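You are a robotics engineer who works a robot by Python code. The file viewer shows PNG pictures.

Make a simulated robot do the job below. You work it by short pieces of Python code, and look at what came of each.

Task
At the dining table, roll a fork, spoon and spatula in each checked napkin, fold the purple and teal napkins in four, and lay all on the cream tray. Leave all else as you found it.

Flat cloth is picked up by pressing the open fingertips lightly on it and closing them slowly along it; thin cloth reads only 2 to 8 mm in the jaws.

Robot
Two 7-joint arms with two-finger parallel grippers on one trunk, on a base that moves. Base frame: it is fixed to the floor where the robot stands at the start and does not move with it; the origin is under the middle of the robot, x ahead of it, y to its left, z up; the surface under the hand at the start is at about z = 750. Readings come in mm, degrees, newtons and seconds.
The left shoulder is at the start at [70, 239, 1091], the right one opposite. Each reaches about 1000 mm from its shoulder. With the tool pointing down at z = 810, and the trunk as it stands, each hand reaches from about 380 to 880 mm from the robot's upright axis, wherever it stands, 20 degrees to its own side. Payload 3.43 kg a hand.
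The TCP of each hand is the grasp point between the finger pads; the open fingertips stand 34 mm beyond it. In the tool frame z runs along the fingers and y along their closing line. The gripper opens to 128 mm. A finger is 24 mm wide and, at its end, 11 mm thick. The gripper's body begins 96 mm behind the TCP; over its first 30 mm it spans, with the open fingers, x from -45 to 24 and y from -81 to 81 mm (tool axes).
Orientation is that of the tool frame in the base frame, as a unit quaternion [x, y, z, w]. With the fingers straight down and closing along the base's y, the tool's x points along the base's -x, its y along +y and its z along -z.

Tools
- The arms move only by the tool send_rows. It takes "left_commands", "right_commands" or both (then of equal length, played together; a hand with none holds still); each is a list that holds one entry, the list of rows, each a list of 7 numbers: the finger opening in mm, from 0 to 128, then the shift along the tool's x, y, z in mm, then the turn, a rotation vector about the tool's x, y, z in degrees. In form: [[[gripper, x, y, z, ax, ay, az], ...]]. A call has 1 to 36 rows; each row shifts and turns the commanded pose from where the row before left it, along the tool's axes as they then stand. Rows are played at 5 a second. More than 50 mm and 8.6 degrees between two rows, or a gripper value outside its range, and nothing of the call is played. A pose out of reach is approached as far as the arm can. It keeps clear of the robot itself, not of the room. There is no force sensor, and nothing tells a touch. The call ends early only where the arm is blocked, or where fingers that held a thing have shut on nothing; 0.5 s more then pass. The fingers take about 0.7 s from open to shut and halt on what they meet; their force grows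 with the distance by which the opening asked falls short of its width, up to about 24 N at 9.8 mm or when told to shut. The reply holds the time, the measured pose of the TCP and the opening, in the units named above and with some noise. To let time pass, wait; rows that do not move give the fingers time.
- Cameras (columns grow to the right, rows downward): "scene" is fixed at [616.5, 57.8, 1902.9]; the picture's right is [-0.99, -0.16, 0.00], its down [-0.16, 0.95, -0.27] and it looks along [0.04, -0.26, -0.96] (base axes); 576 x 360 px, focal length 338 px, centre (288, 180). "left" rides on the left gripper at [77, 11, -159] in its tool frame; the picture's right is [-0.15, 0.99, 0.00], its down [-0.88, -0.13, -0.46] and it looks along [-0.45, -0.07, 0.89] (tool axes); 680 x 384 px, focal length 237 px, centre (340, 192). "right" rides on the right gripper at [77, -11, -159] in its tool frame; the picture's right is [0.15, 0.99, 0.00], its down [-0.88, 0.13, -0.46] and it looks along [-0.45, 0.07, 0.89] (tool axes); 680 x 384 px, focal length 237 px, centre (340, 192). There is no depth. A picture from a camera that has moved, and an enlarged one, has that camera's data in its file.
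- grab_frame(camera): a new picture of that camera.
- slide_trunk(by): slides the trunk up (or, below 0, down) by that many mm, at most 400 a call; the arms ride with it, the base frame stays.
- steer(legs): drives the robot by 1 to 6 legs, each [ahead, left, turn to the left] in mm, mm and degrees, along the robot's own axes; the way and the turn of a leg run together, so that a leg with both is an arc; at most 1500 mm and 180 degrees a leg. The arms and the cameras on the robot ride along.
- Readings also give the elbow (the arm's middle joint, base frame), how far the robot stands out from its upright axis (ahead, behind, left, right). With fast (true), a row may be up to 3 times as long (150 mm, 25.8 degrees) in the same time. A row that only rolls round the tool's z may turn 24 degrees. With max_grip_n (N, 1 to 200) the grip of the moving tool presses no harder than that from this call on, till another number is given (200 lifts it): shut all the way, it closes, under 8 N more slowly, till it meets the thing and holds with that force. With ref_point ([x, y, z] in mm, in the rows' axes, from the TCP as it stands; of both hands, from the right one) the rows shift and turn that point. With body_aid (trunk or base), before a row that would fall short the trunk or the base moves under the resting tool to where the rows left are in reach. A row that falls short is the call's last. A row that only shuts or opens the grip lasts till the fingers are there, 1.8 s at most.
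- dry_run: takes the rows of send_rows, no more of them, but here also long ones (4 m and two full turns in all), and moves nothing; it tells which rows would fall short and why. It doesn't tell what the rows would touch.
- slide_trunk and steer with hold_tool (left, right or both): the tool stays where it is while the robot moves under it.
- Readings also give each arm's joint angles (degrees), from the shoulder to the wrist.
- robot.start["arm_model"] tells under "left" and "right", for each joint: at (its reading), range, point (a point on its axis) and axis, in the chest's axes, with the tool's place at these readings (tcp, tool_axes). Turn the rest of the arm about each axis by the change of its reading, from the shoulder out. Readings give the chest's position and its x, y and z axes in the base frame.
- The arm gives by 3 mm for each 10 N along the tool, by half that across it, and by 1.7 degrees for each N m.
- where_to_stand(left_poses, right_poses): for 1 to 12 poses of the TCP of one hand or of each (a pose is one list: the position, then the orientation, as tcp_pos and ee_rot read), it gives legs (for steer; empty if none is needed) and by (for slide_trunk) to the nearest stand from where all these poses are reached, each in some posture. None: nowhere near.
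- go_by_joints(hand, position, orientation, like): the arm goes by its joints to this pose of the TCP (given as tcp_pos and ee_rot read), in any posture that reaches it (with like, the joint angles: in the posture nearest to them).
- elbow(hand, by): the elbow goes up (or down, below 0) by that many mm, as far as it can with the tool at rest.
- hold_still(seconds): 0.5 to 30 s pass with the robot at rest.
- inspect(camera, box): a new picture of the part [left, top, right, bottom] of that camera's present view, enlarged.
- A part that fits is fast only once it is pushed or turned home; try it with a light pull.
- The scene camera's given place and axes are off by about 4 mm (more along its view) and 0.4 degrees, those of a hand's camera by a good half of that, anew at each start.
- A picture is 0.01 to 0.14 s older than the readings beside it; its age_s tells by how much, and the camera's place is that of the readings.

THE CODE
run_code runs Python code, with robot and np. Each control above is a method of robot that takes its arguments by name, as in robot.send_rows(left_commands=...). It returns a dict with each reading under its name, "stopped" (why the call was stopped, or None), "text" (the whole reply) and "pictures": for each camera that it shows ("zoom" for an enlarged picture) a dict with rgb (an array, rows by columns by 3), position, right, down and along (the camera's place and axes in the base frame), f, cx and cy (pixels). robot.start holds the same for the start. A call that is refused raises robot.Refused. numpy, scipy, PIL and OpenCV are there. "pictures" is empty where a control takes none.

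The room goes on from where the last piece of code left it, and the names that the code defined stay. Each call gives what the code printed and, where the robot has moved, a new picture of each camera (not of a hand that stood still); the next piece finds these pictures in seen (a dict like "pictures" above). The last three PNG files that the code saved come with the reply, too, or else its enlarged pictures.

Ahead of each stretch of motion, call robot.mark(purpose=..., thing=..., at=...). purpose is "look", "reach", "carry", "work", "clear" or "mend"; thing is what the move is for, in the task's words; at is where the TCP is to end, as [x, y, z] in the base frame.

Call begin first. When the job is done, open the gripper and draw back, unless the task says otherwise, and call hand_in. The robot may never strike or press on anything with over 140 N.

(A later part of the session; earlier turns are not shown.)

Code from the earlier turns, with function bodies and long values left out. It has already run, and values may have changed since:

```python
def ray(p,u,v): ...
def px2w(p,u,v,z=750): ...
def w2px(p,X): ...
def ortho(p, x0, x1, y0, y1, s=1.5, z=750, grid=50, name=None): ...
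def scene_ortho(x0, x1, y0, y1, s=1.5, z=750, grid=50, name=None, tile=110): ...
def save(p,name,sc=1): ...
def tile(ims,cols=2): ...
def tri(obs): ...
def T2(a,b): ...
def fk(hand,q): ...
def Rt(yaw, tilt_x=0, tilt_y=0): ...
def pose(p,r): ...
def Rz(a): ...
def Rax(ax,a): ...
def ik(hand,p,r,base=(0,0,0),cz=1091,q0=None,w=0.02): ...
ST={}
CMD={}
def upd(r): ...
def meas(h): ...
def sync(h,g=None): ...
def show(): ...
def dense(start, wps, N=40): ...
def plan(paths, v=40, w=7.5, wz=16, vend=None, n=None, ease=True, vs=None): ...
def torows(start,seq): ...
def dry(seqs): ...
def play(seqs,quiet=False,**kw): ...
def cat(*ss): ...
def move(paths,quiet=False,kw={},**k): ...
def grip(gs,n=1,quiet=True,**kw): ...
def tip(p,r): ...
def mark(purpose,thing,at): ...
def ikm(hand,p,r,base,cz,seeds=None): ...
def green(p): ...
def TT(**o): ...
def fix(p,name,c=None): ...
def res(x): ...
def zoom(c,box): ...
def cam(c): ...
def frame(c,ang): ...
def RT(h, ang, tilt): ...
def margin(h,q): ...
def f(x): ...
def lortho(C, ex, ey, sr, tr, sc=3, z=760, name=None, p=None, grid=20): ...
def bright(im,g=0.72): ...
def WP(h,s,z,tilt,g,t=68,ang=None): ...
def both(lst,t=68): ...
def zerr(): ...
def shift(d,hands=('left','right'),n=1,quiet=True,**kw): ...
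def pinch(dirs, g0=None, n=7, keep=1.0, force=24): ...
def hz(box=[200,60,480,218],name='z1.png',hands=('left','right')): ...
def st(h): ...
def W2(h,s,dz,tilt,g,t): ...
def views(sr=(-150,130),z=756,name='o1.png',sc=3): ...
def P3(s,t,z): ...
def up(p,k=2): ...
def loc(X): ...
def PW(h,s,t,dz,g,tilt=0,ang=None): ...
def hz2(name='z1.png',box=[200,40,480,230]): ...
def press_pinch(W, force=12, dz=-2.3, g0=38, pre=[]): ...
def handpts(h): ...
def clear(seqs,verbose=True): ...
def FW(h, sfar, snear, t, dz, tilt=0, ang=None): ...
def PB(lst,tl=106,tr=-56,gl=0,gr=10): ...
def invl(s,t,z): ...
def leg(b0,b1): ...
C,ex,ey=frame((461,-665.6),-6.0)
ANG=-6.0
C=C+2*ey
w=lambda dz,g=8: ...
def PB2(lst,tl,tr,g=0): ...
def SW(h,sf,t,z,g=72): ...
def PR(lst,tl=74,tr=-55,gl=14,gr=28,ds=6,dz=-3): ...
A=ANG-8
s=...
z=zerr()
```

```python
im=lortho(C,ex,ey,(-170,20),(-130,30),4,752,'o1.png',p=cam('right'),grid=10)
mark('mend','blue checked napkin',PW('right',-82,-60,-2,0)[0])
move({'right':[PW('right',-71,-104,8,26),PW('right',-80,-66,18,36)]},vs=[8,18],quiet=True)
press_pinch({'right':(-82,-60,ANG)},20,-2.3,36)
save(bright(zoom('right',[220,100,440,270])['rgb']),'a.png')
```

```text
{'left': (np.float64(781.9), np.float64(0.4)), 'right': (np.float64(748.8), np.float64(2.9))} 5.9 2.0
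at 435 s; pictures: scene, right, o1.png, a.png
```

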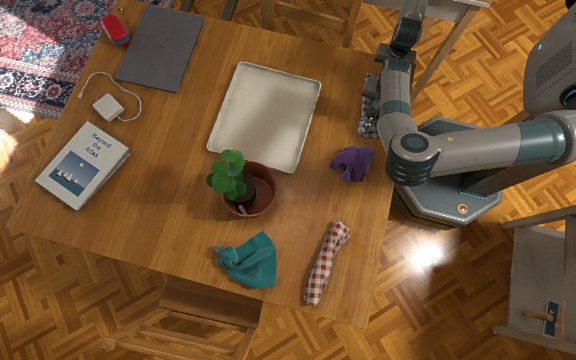

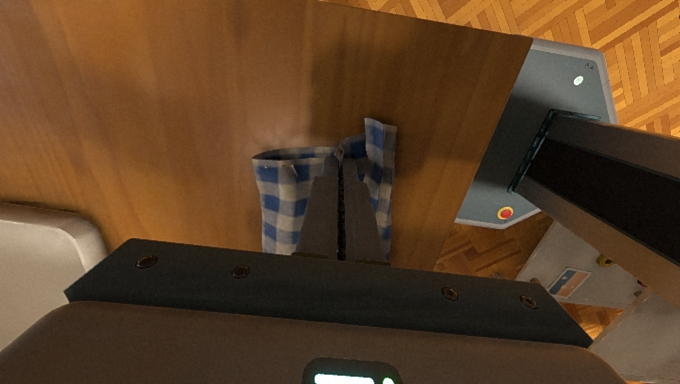

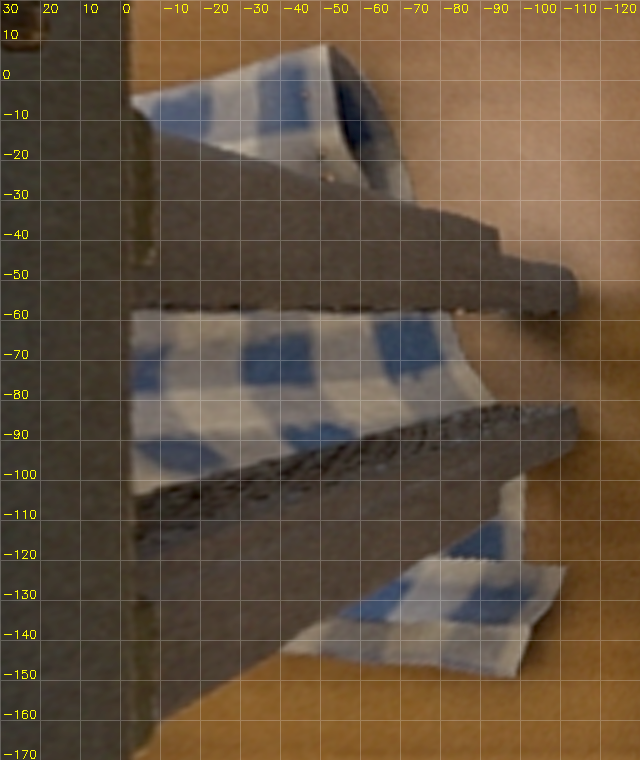

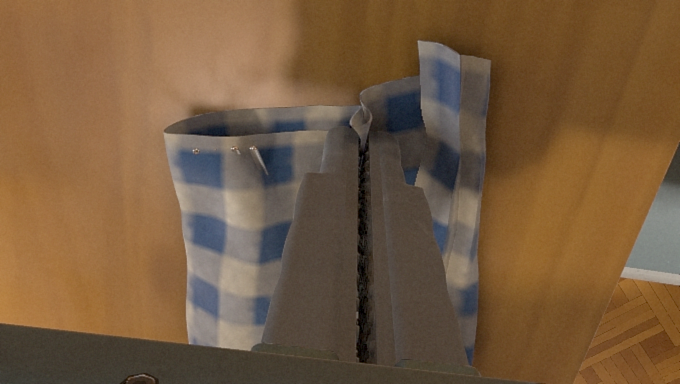

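```python
mark('mend','blue checked napkin',PW('right',-80,-108,6,0)[0])
move({'right':[PW('right',-82,-64,5,0),PW('right',-80,-108,7,0)]},vs=[5,7],quiet=True); print(ST['left_opening'],ST['right_opening'],loc(np.array(ST['left_tcp_pos'])),loc(np.array(ST['right_tcp_pos'])))
save(tile([bright(zoom('left',[200,20,480,250])['rgb']),bright(zoom('right',[220,100,440,270])['rgb'])]),'a.png')
```

```text
5.9 2.0 [-68.2 110.   66.2] [ -80.5 -106.    38.9]
at 437 s; pictures: scene, right, a.png
```

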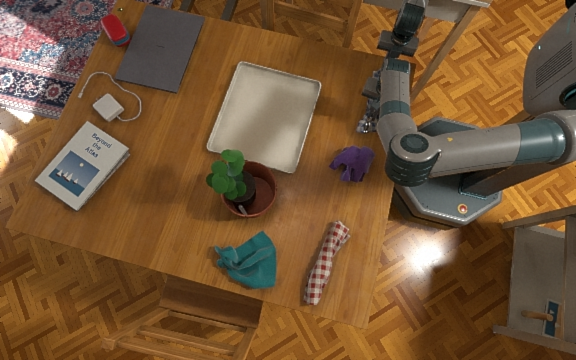

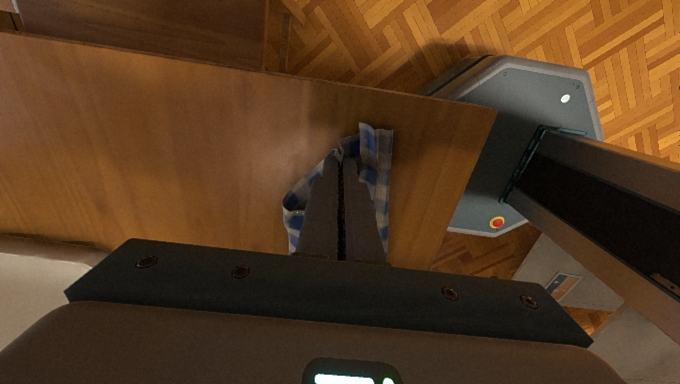

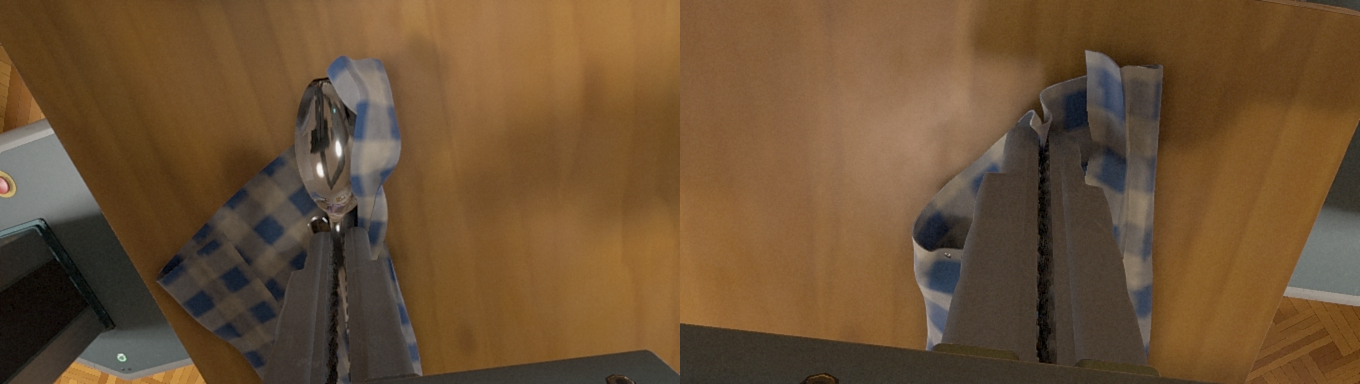

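```python
mark('mend','spoon',PW('left',-72,112,7,0,0,A)[0])
move({'left':[PW('left',-72,108,10,0,0,A)]},v=8,quiet=True); print(zerr())
grip({'left':22},n=3)
move({'left':[PW('left',-72,108,48,22,0,A)]},v=14,quiet=True)
print(ST['left_opening'],ST['right_opening'],loc(np.array(ST['right_tcp_pos'])))
save(tile([bright(zoom('left',[220,50,460,260])['rgb']),bright(zoom('right',[220,100,440,270])['rgb'])]),'a.png')
lortho(C,ex,ey,(-170,20),(-20,220),4,758,'o1.png',p=cam('left'),grid=10)
```

```text
{'left': (np.float64(764.7), np.float64(3.2)), 'right': (np.float64(754.9), np.float64(-0.3))}
22.4 2.0 [ -80.5 -107.4   38.8]
at 441 s; pictures: scene, left, a.png, o1.png
```

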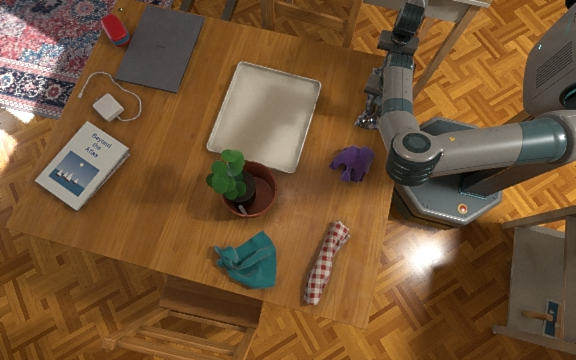

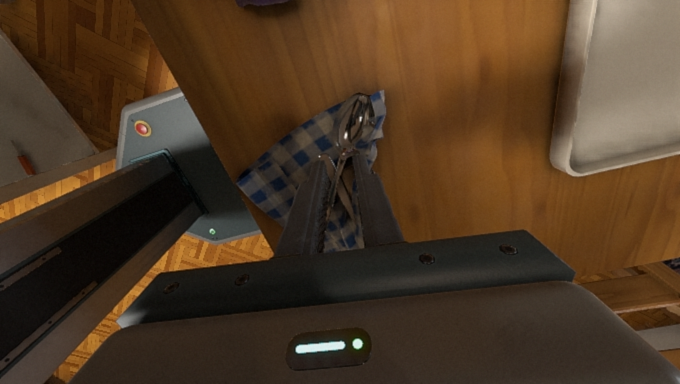

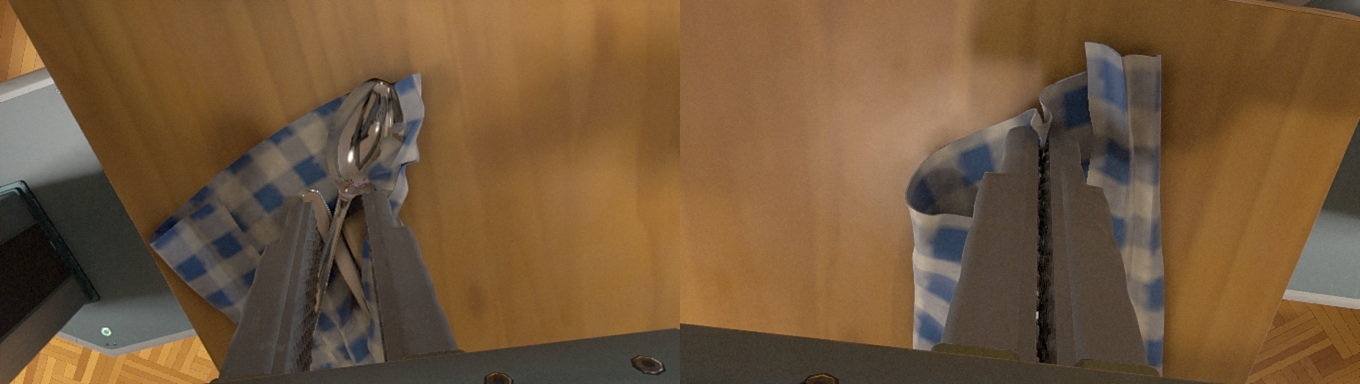

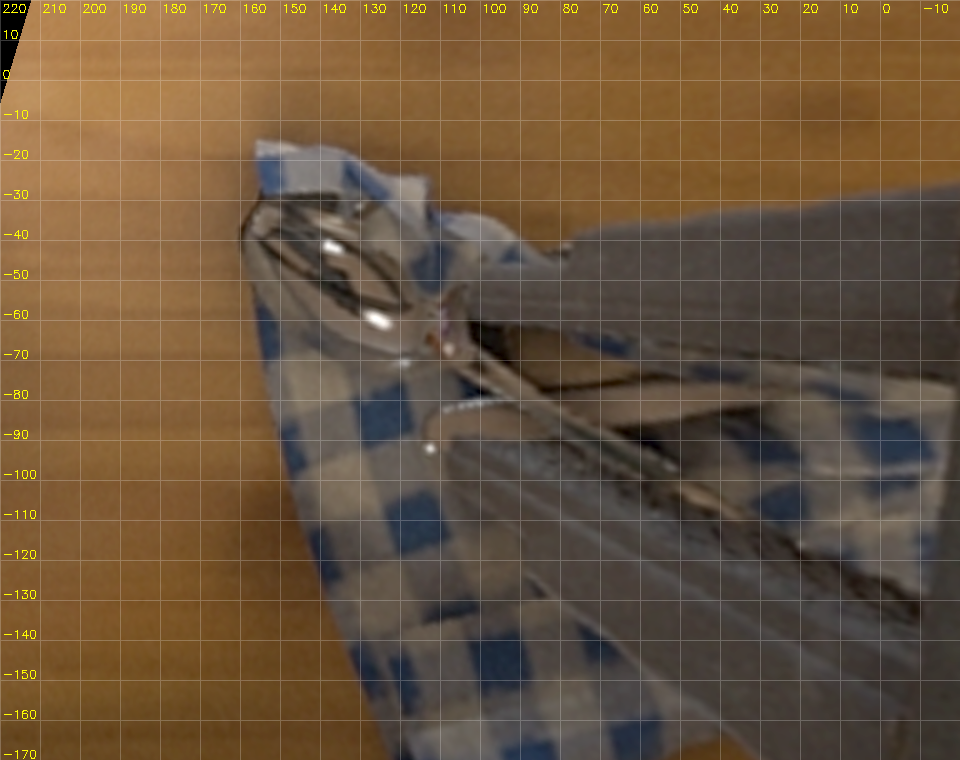

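```python
mark('mend','blue checked napkin',PW('right',-150,-90,80,40)[0])
s=plan({'right':[PW('right',-80,-108,4,0),PW('right',-80,-108,5,30),PW('right',-90,-106,36,36),PW('right',-155,-90,85,40,10)],
        'left':[PW('left',-80,108,55,22,0,A),PW('left',-95,108,65,30,2,A),PW('left',-125,108,78,36,6,ANG-4),PW('left',-165,108,88,40,10)]},vs=[4,8,16,28])
play(s,quiet=True)
lortho(C,ex,ey,(-210,40),(-160,200),3.6,756,'o1.png')
a=lortho(C,ex,ey,(-200,40),(-150,30),4,754,p=cam('right')); b=lortho(C,ex,ey,(-200,40),(0,180),4,754,p=cam('left')); save(tile([b,a]),'o2.png')
```

```text
at 444 s; pictures: scene, right, left, o1.png, o2.png
```

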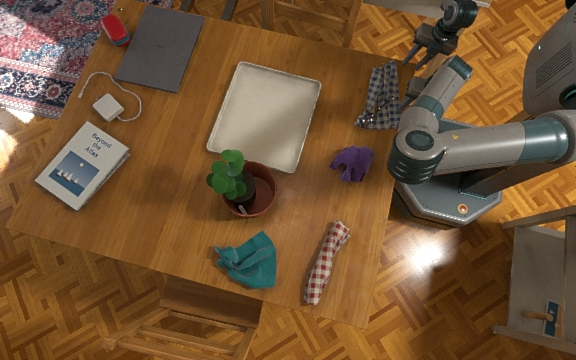

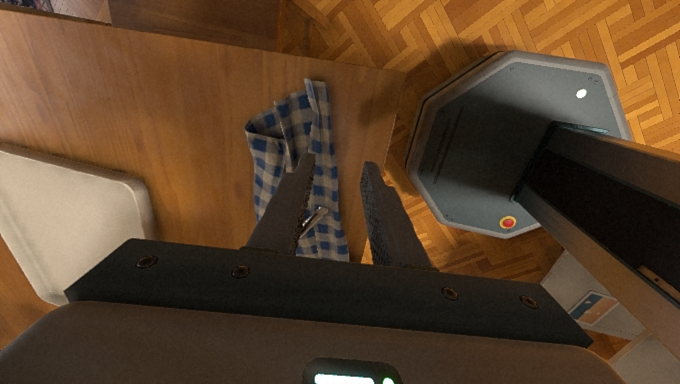

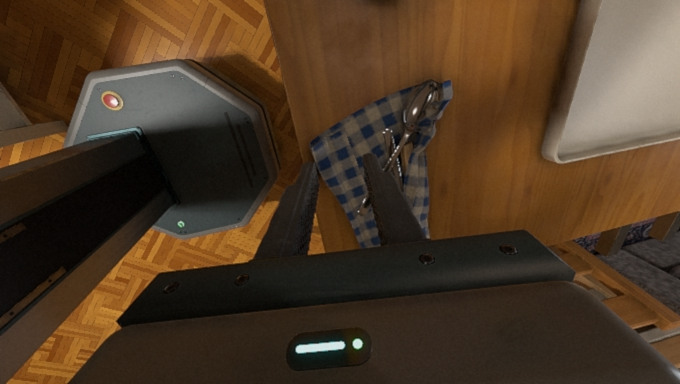

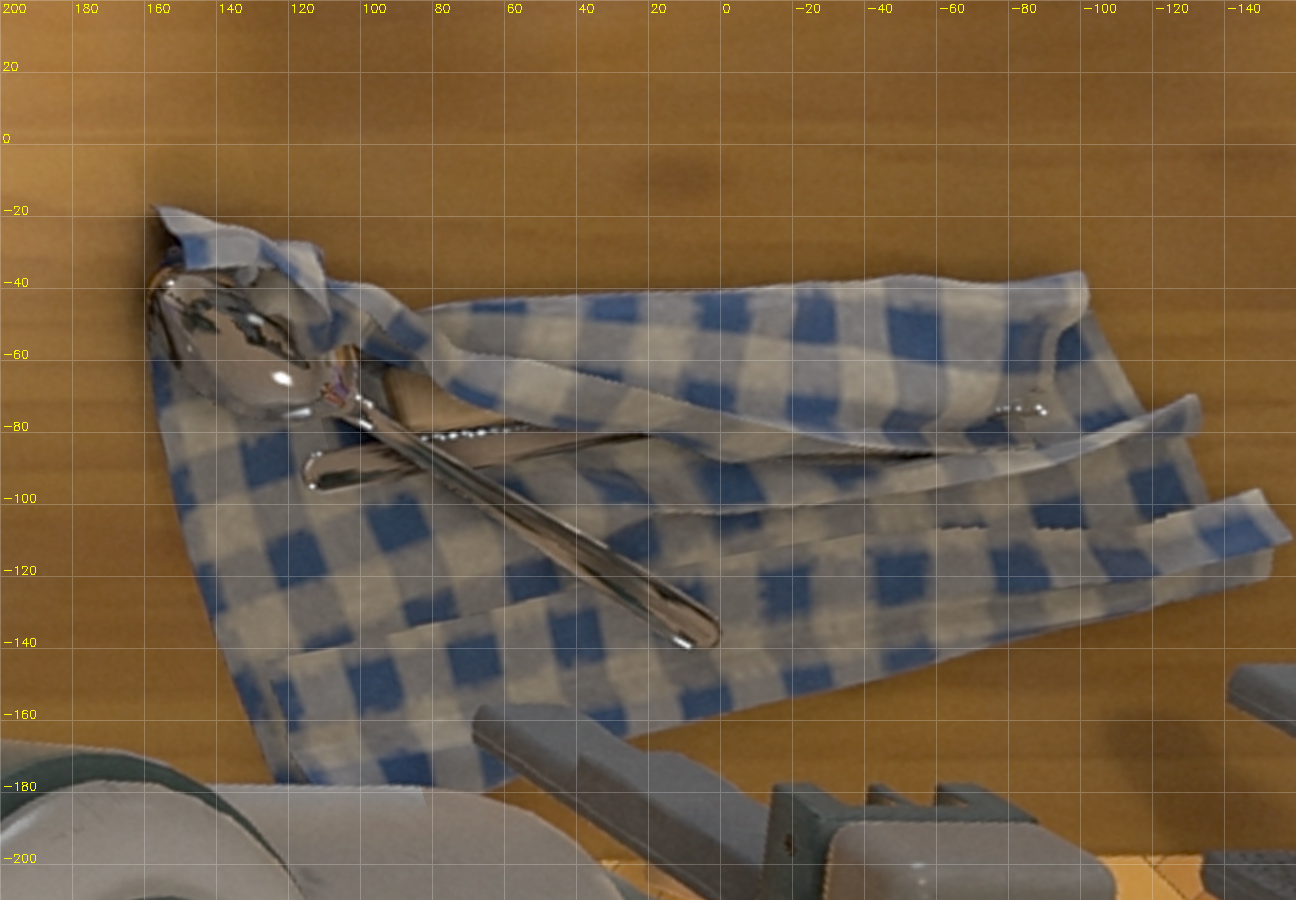

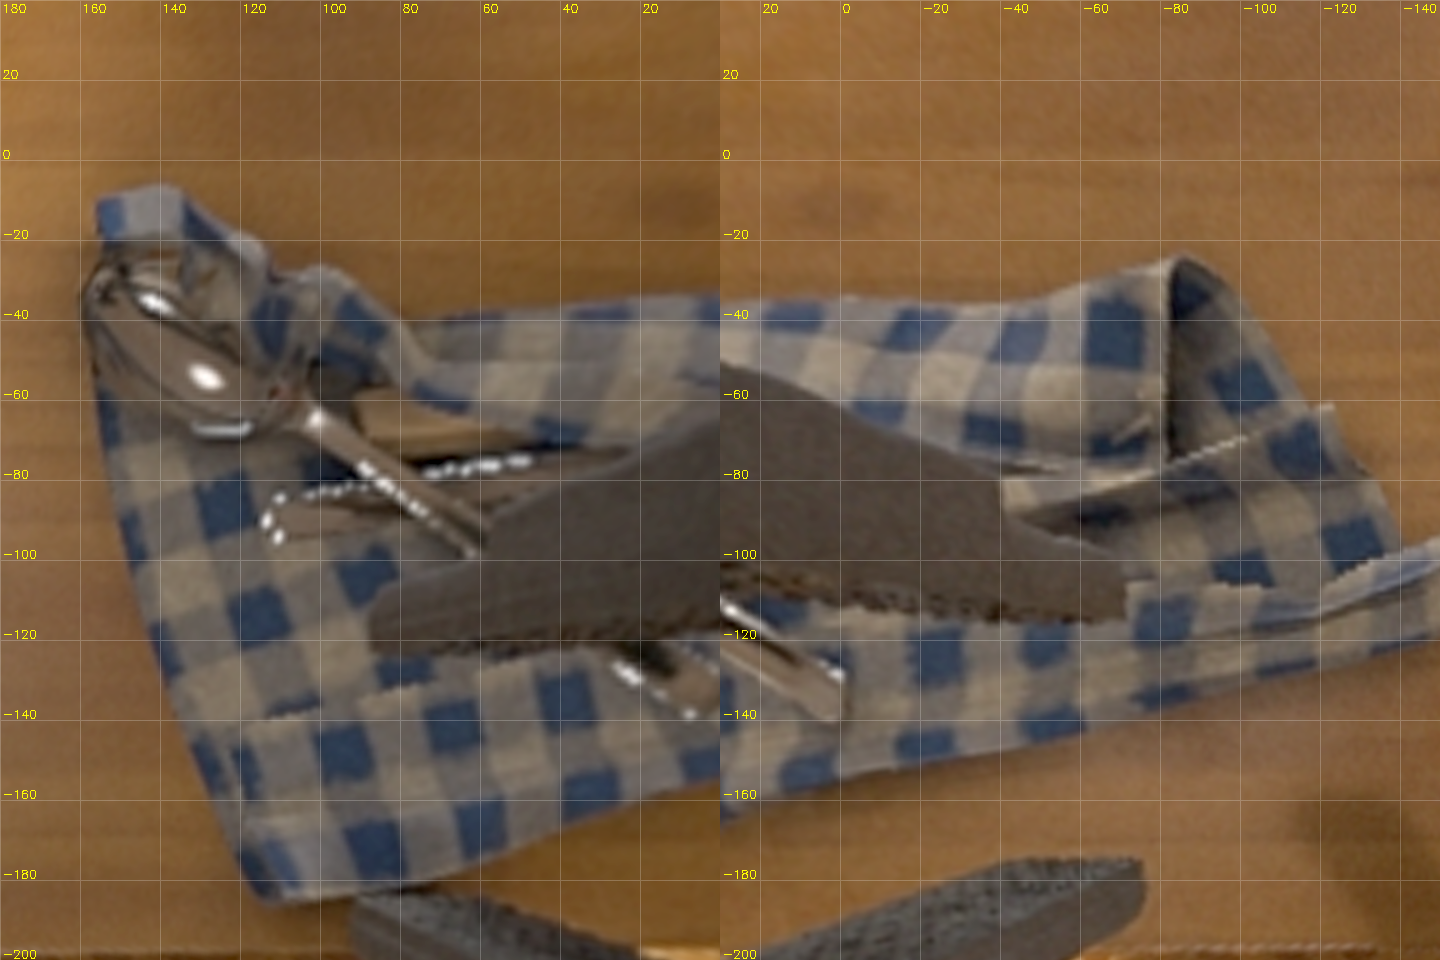

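```python
pL=zoom('left',[385,70,475,170]); pS=zoom('scene',[350,103,386,133]); pR=zoom('right',[235,70,345,180]); pS2=zoom('scene',[362,56,404,92])
save(tile([bright(pL['rgb']),bright(pR['rgb'])]),'a.png'); save(tile([bright(pS['rgb']),bright(pS2['rgb'])]),'b.png')
pL2=zoom('left',[345,130,425,225]); pR2=zoom('right',[280,190,350,250]); save(tile([bright(pL2['rgb']),bright(pR2['rgb'])]),'c.png')
```

```text
at 444 s; pictures: a.png, b.png, c.png
```

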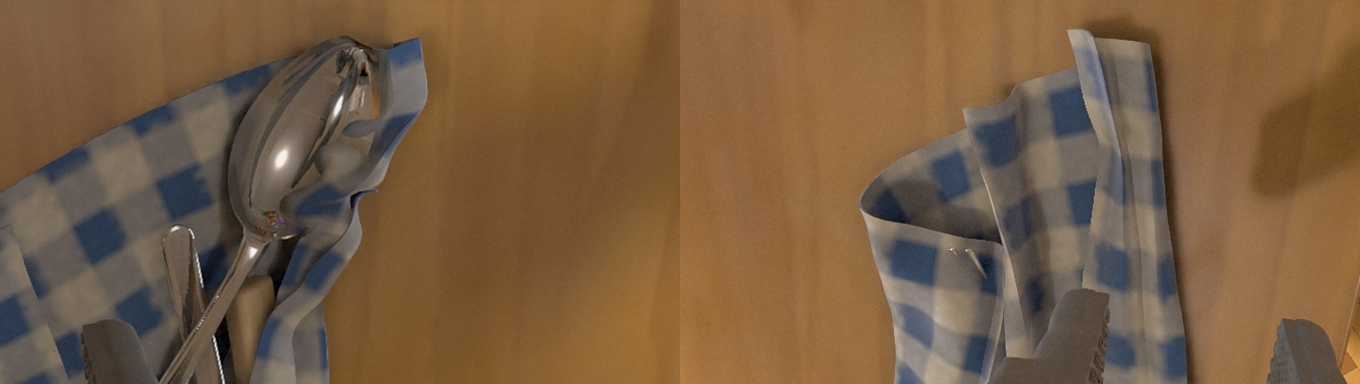

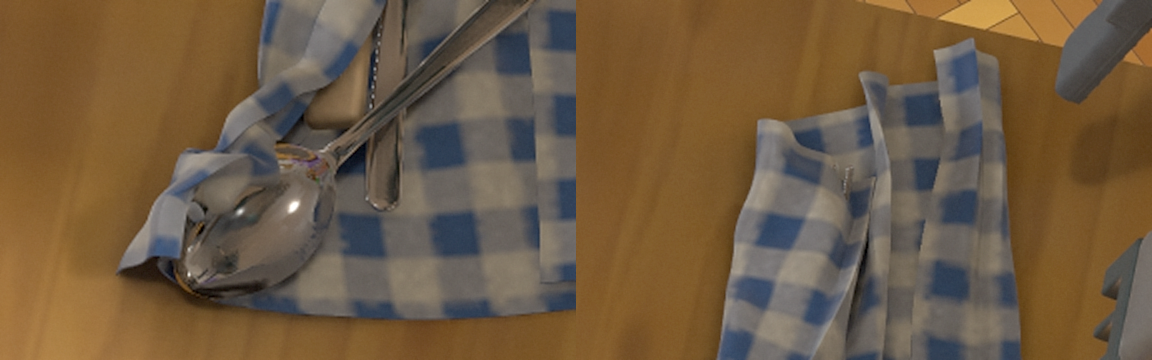

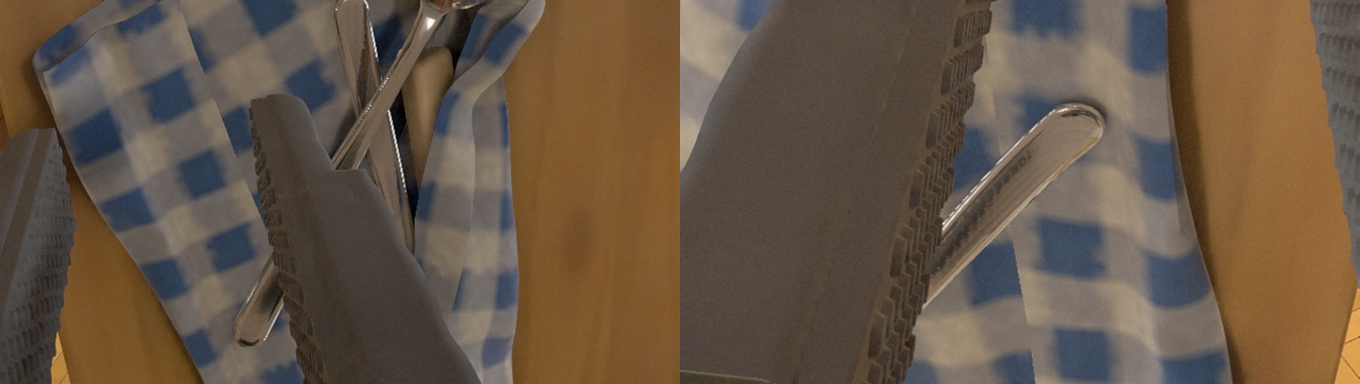

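```python
def T(*a):
    X,e=tri(list(a)); print(loc(X).round(1),e); return loc(X)
tipS=T((pL2,249,347),(pR2,410,104)); neckS=T((pL,256,237),(pS,335,161)); apex=T((pL,420,38),(pS,118,272))
T((pL,180,226),(pS,382,210)); T((pL,378,190),(pS,185,150)); T((pL,258,277),(pS,325,128))
T((pR,181,208),(pS2,183,119)); T((pR,284,109),(pS2,284,73)); T((pR,389,30),(pS2,359,51)); T((pR,469,44),(pS2,422,57)); T((pR,270,249),(pS2,259,165)); T((pR,321,243),(pS2,300,172))
```

```text
[-134.7   -2.3    2. ] [1.4 1.4]
[-72.  111.6  22.8] [0.7 0.7]
[-16.  158.5  11.7] [1.9 1.9]
[-90.8 116.2   9.1] [1.1 1.1]
[-27.8 115.9  14.3] [0.3 0.3]
[-67.9  96.5  14.3] [0.9 0.9]
[-34.1 -89.5  21.5] [0.3 0.3]
[ -67.4 -124.5   16.4] [1. 1.]
[ -95.2 -150.9    4.9] [1.2 1.2]
[-119.8 -151.5    8. ] [0.1 0.1]
[-65.2 -80.4  18.9] [1.4 1.4]
[-81.2 -84.5  14.9] [1.7 1.7]
at 444 s; pictures: none, as the robot has not moved
```

```python
A=ANG-28.8
mark('mend','spoon',PW('right',-108.4,45.5,8,20,0,A)[0])
s=plan({'right':[PW('right',-125,10,55,22,0,ANG-22),PW('right',-108.4,45.5,30,20,0,A)],
        'left':[PW('left',-140,170,95,36,5),PW('left',-110,200,100,36,0)]},vs=[32,16]); clear(s); print(dry(s)['text'])
play(s,quiet=True)
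lortho(C,ex,ey,(-170,-30),(-20,150),5,763,'o1.png',p=cam('right'),grid=10)
save(bright(zoom('right',[290,100,400,260])['rgb']),'a.png')
```

```text
{'right': {'pot': 459, 'leaves': 489, 'body_z': 158}, 'left': {'pot': 337, 'leaves': 361, 'body_z': 205}}
DRY: every row is in reach
every row is in reach
at 446 s; pictures: scene, right, left, o1.png, a.png
```

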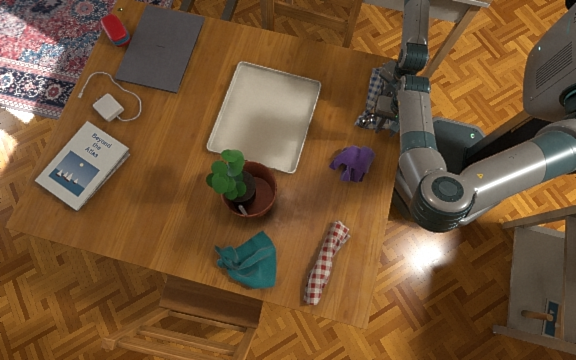

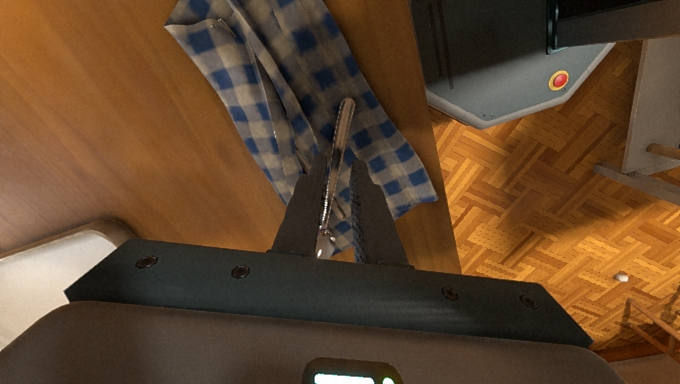

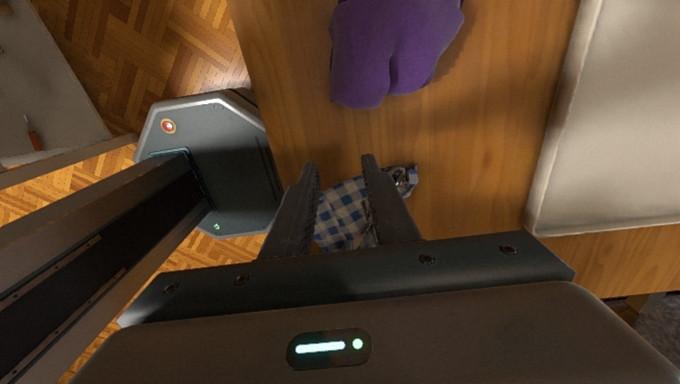

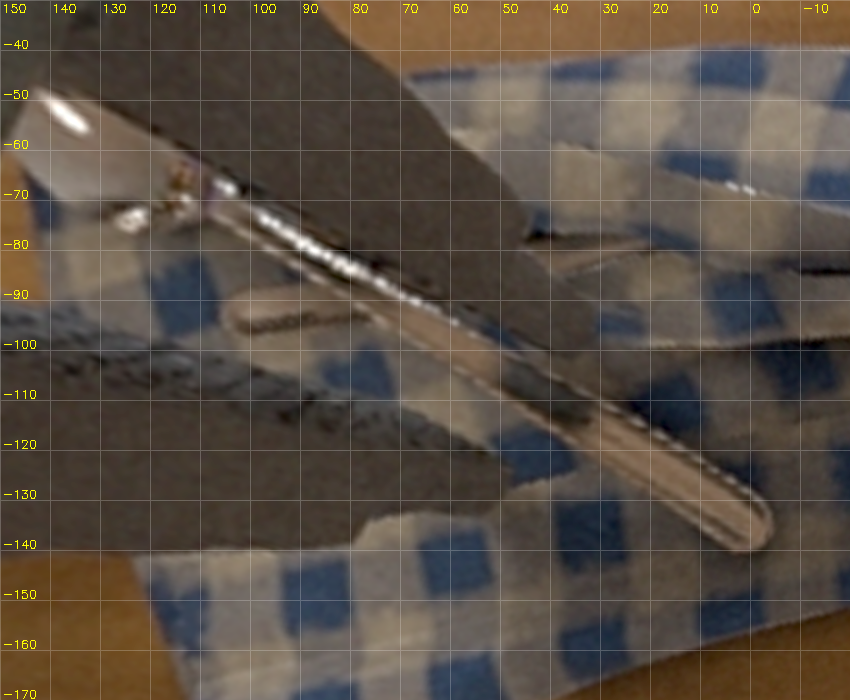

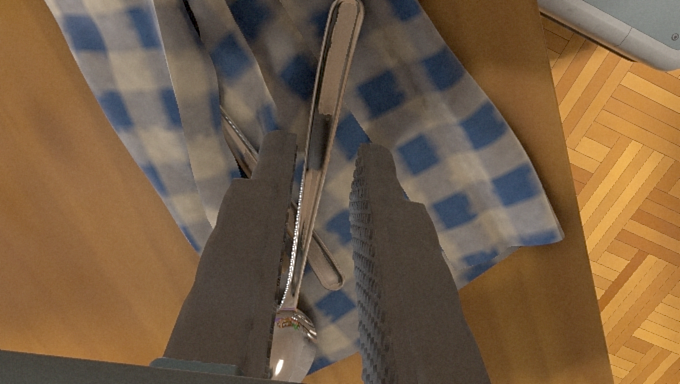

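```python
move({'right':[PW('right',-107.3,45.5,16,20,0,A),PW('right',-107.3,45.5,8.5,20,0,A)]},vs=[10,5],quiet=True); print(zerr())
grip({'right':0},n=6,max_grip_n=15); print(ST['right_opening'])
mark('mend','spoon',PW('right',-70,35,42,0,0,ANG-15)[0])
move({'right':[PW('right',-106,45,24,0,0,A),PW('right',-72,36,42,0,0,ANG-16)]},vs=[8,14],quiet=True); print(ST['right_opening'])
save(tile([bright(zoom('left',[300,130,500,260])['rgb']),bright(zoom('right',[200,30,440,260])['rgb'])]),'a.png')
save(bright(zoom('scene',[330,85,400,140])['rgb']),'b.png')
```

```text
{'left': (np.float64(851.5), np.float64(0.0)), 'right': (np.float64(756.4), np.float64(-0.3))}
2.0
2.0
at 451 s; pictures: scene, right, a.png, b.png
```

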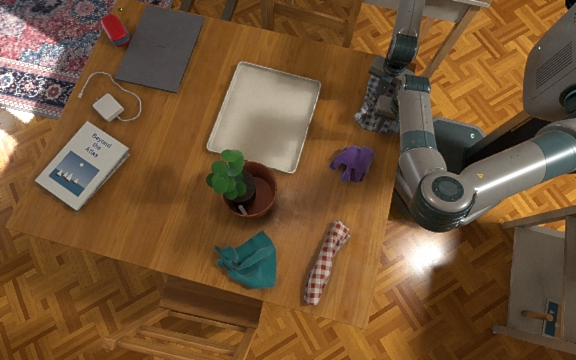

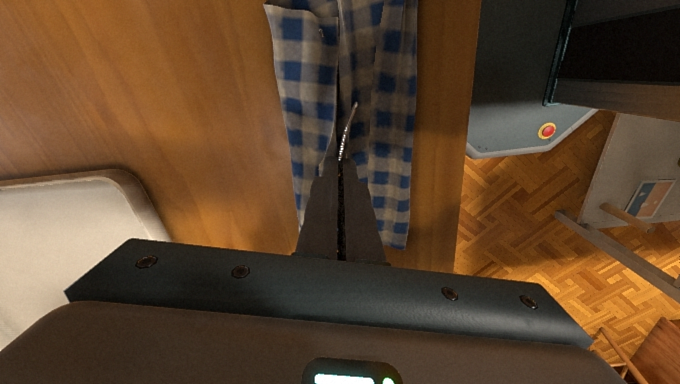

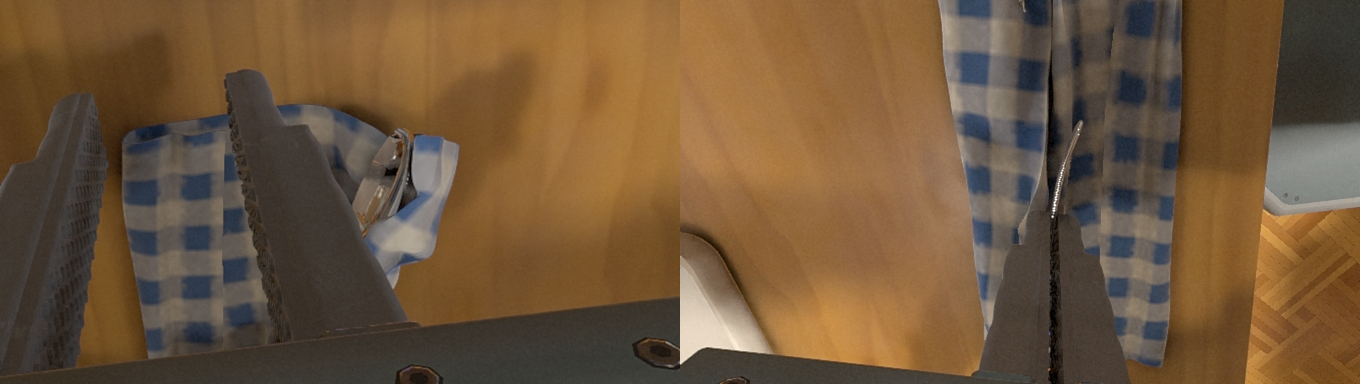

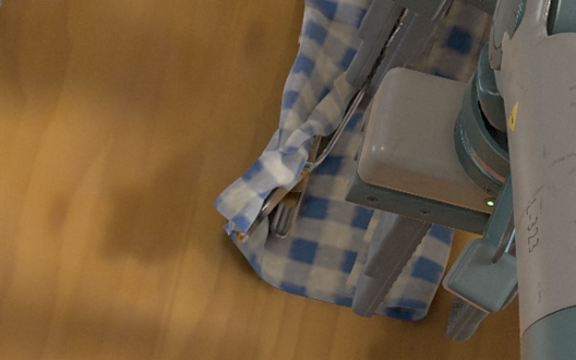

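```python
pL=zoom('left',[385,160,465,240]); pS=zoom('scene',[348,100,384,128])
save(bright(pL['rgb']),'a.png'); save(bright(pS['rgb']),'b.png')
```

```text
at 455 s; pictures: a.png, b.png
```

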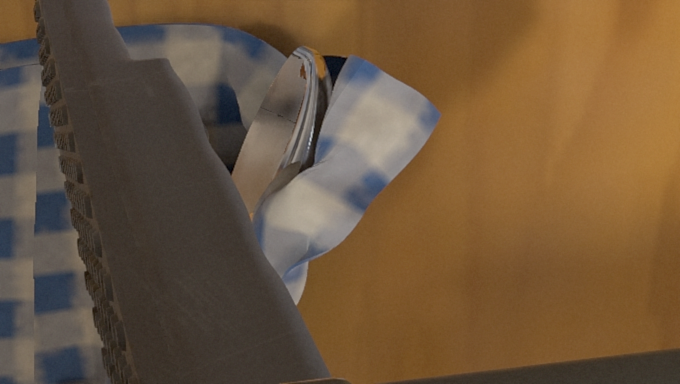

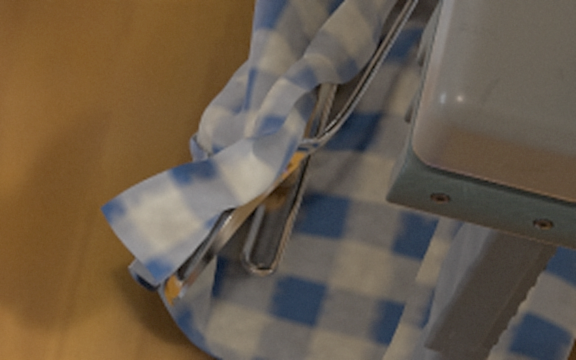

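```python
pL=zoom('left',[385,160,465,240]); pS=zoom('scene',[348,100,384,128])
save(tile([bright(pL['rgb']),bright(pS['rgb'])]),'a.png')
save(bright(zoom('right',[260,100,400,262])['rgb']),'b.png')
```

```text
at 459 s; pictures: a.png, b.png
```

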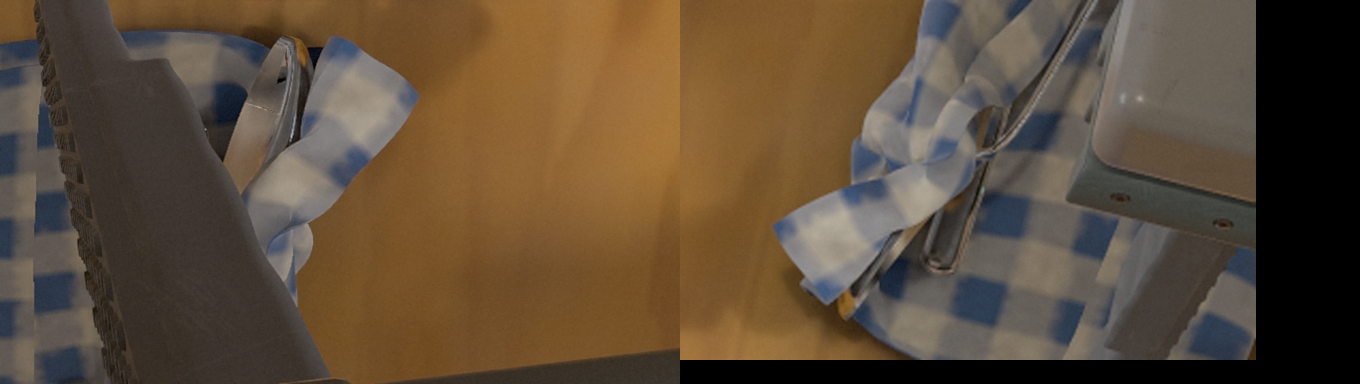

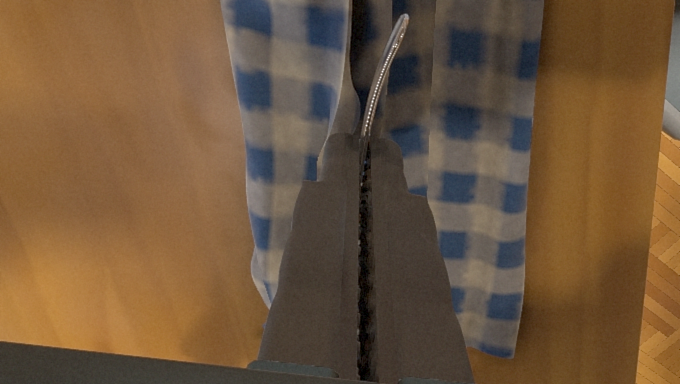

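```python
mark('mend','spoon',PW('right',-100,-8,42,0,0,ANG-10)[0])
move({'right':[PW('right',-98,-6,42,0,0,ANG-10)]},v=12,quiet=True); print(ST['right_opening'])
pL=zoom('left',[310,150,470,262]); pS=zoom('scene',[345,85,405,135])
save(tile([bright(pL['rgb']),bright(pS['rgb'])]),'a.png')
```

```text
2.0
at 461 s; pictures: scene, right, a.png
```

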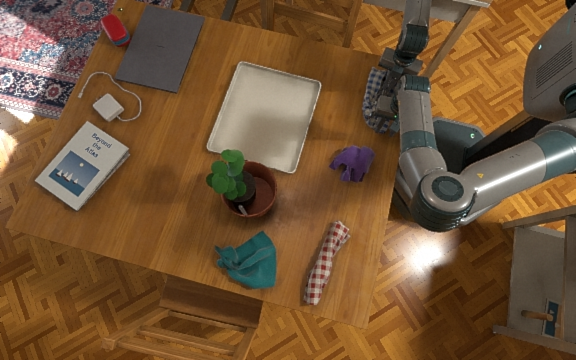

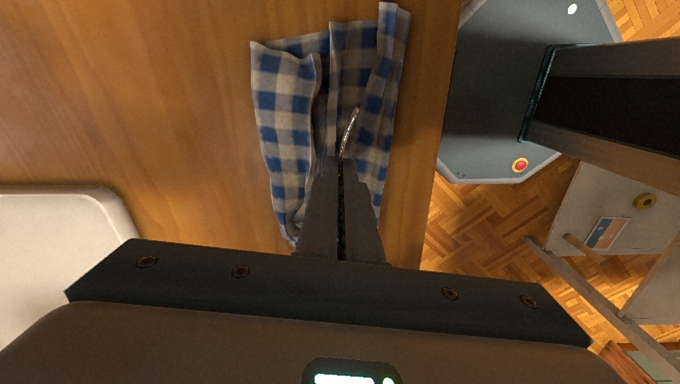

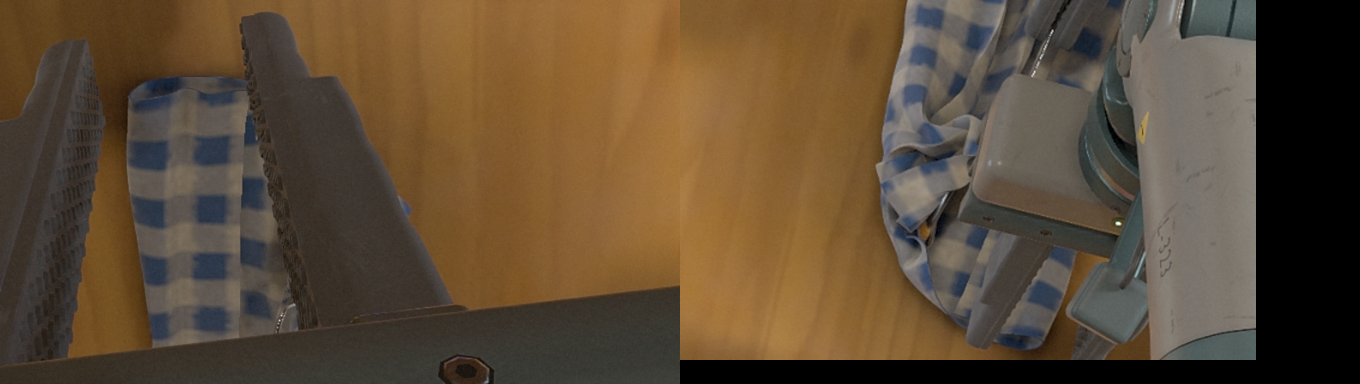

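```python
mark('mend','spoon',PW('right',-50,40,44,0,0,ANG-16)[0])
move({'right':[PW('right',-52,42,44,0,0,ANG-16)],'left':[PW('left',-20,200,100,36,0,ANG-10)]},v=18,quiet=True); print(ST['right_opening'])
pL=zoom('left',[290,150,410,250]); pS=zoom('scene',[335,95,389,135])
save(tile([bright(pL['rgb']),bright(pS['rgb'])]),'a.png')
```

```text
2.0
at 463 s; pictures: scene, right, left, a.png
```

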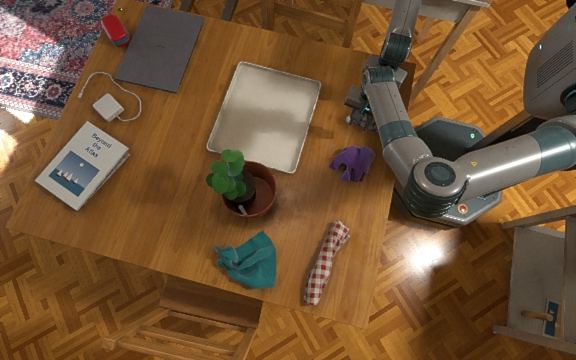

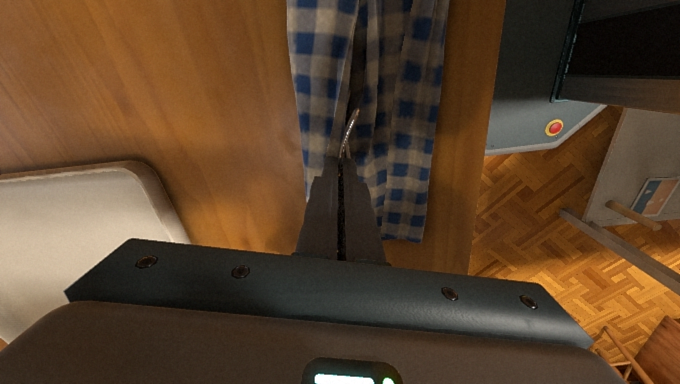

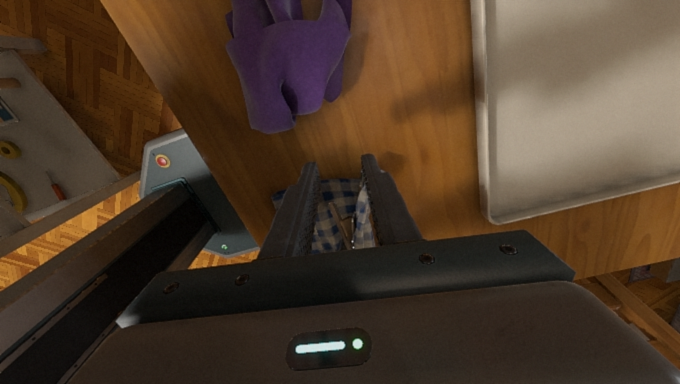

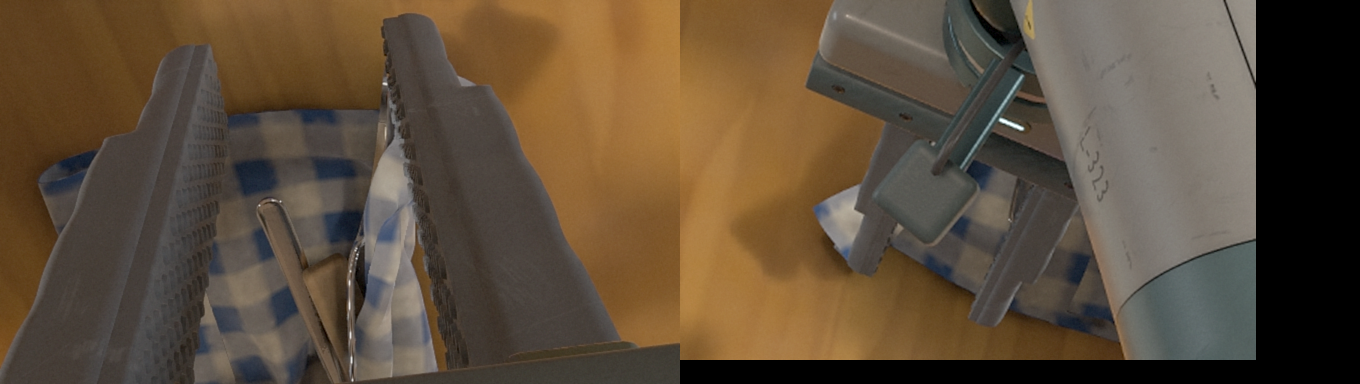

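```python
pS0=pS
mark('mend','caught corner of the blue napkin',PW('left',15,185,85,50,0,ANG-16)[0])
move({'left':[PW('left',12,190,88,50,0,ANG-16)]},v=18,quiet=True)
pL=zoom('left',[290,140,400,240]); pS=zoom('scene',[335,95,389,135])
save(tile([bright(pL['rgb']),bright(pS['rgb'])]),'a.png')
```

```text
at 464 s; pictures: scene, left, a.png
```

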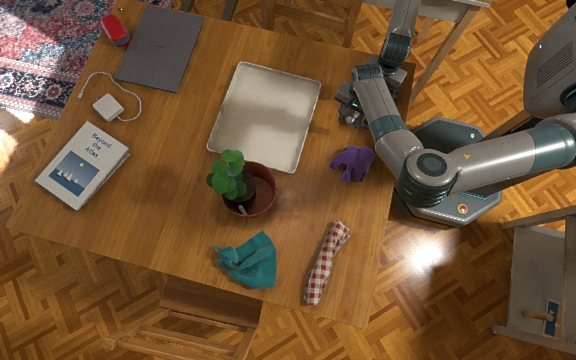

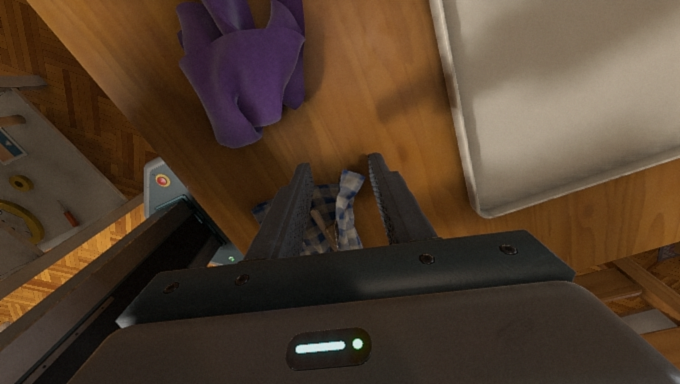

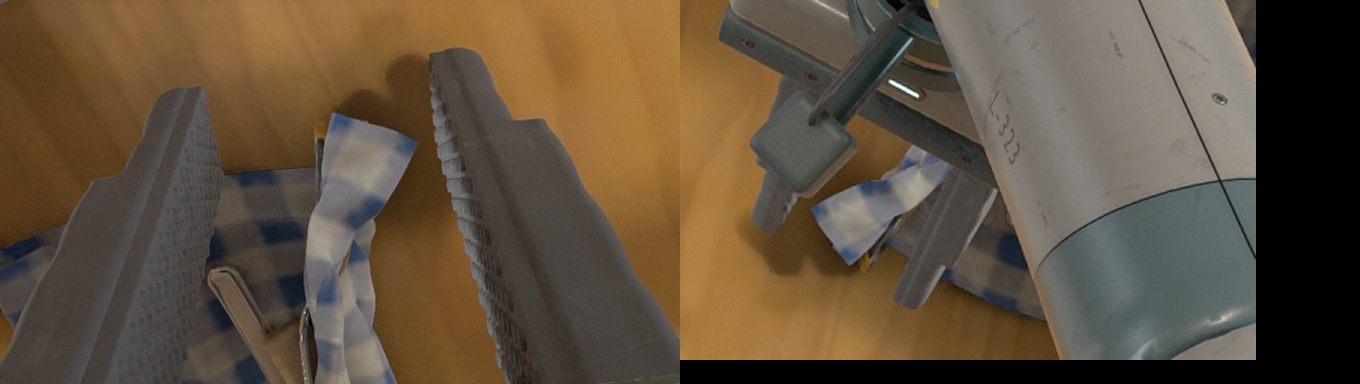

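```python
c1=T((pL,417,143),(pS,132,209)); c2=T((pL,333,113),(pS,172,265)); bt=T((pL,320,125),(pS,184,269)); T((pL,375,218),(pS,205,180))
print(loc(CMD['right'][0]))
```

```text
[ 23.2 137.8   6.5] [1.2 1.2]
[  1.9 158.5   6.1] [1.5 1.5]
[ -4.9 152.3  -5.9] [0.6 0.6]
[ -7.6  90.5 -44.2] [1.1 1.1]
[-52.   42.   76.2]
at 464 s; pictures: none, as the robot has not moved
```

```python
g=np.array([-52,42,47.])
for z in (755,765,775,785,795):
    b=loc(px2w(pL,320,122,z)); print(z,b.round(1),np.linalg.norm(b-g).round(1),loc(px2w(pS,184,271,z)).round(1),loc(px2w(pL,417,143,z)).round(1),loc(px2w(pS,132,209,z)).round(1),loc(px2w(pL,333,113,z)).round(1))
# shadow cue
save(bright(zoom('left',[320,155,380,215])['rgb']),'a.png')
```

```text
755 [ -2.1 157.9   5. ] 133.0 [ -4.8 158.2   5. ] [ 24.2 137.7   5. ] [ 22.  136.6   5. ] [  3.1 159.    5. ]
765 [ -0.4 161.6  15. ] 134.1 [ -4.1 163.2  15. ] [ 24.9 142.1  15. ] [ 22.5 141.8  15. ] [  4.6 162.7  15. ]
775 [  1.2 165.3  25. ] 136.1 [ -3.3 168.2  25. ] [ 25.7 146.6  25. ] [ 23. 147.  25.] [  6.1 166.4  25. ]
785 [  2.9 169.1  35. ] 139.0 [ -2.6 173.2  35. ] [ 26.4 151.   35. ] [ 23.5 152.1  35. ] [  7.6 170.1  35. ]
795 [  4.6 172.8  45. ] 142.5 [ -1.9 178.2  45. ] [ 27.2 155.5  45. ] [ 23.9 157.3  45. ] [  9.1 173.8  45. ]
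at 464 s; pictures: a.png
```

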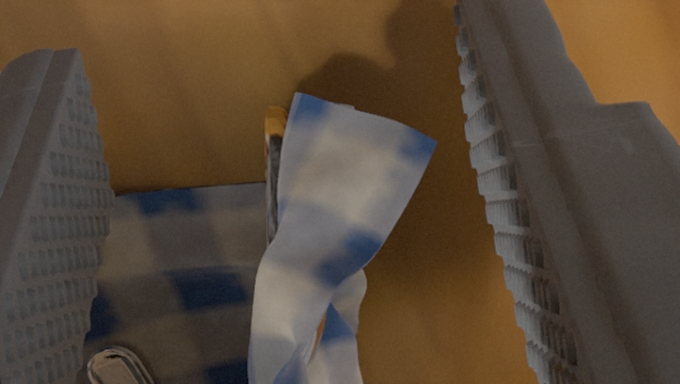

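```python
mark('mend','blue checked napkin',PW('left',-55,136,-2,0)[0])
s=plan({'left':[PW('left',-30,160,70,40,0,ANG-8),PW('left',-58,138,34,34,0,ANG)],'right':[PW('right',-44,30,46,0,0,ANG-14),PW('right',-36,15,46,0,0,ANG-10)]},vs=[26,20])
print(dry(s)['text']); play(s,quiet=True)
lortho(C,ex,ey,(-170,40),(40,200),5,753,'o1.png',p=cam('left'),grid=10)
```

```text
DRY: every row is in reach
every row is in reach
at 466 s; pictures: scene, right, left, o1.png
```

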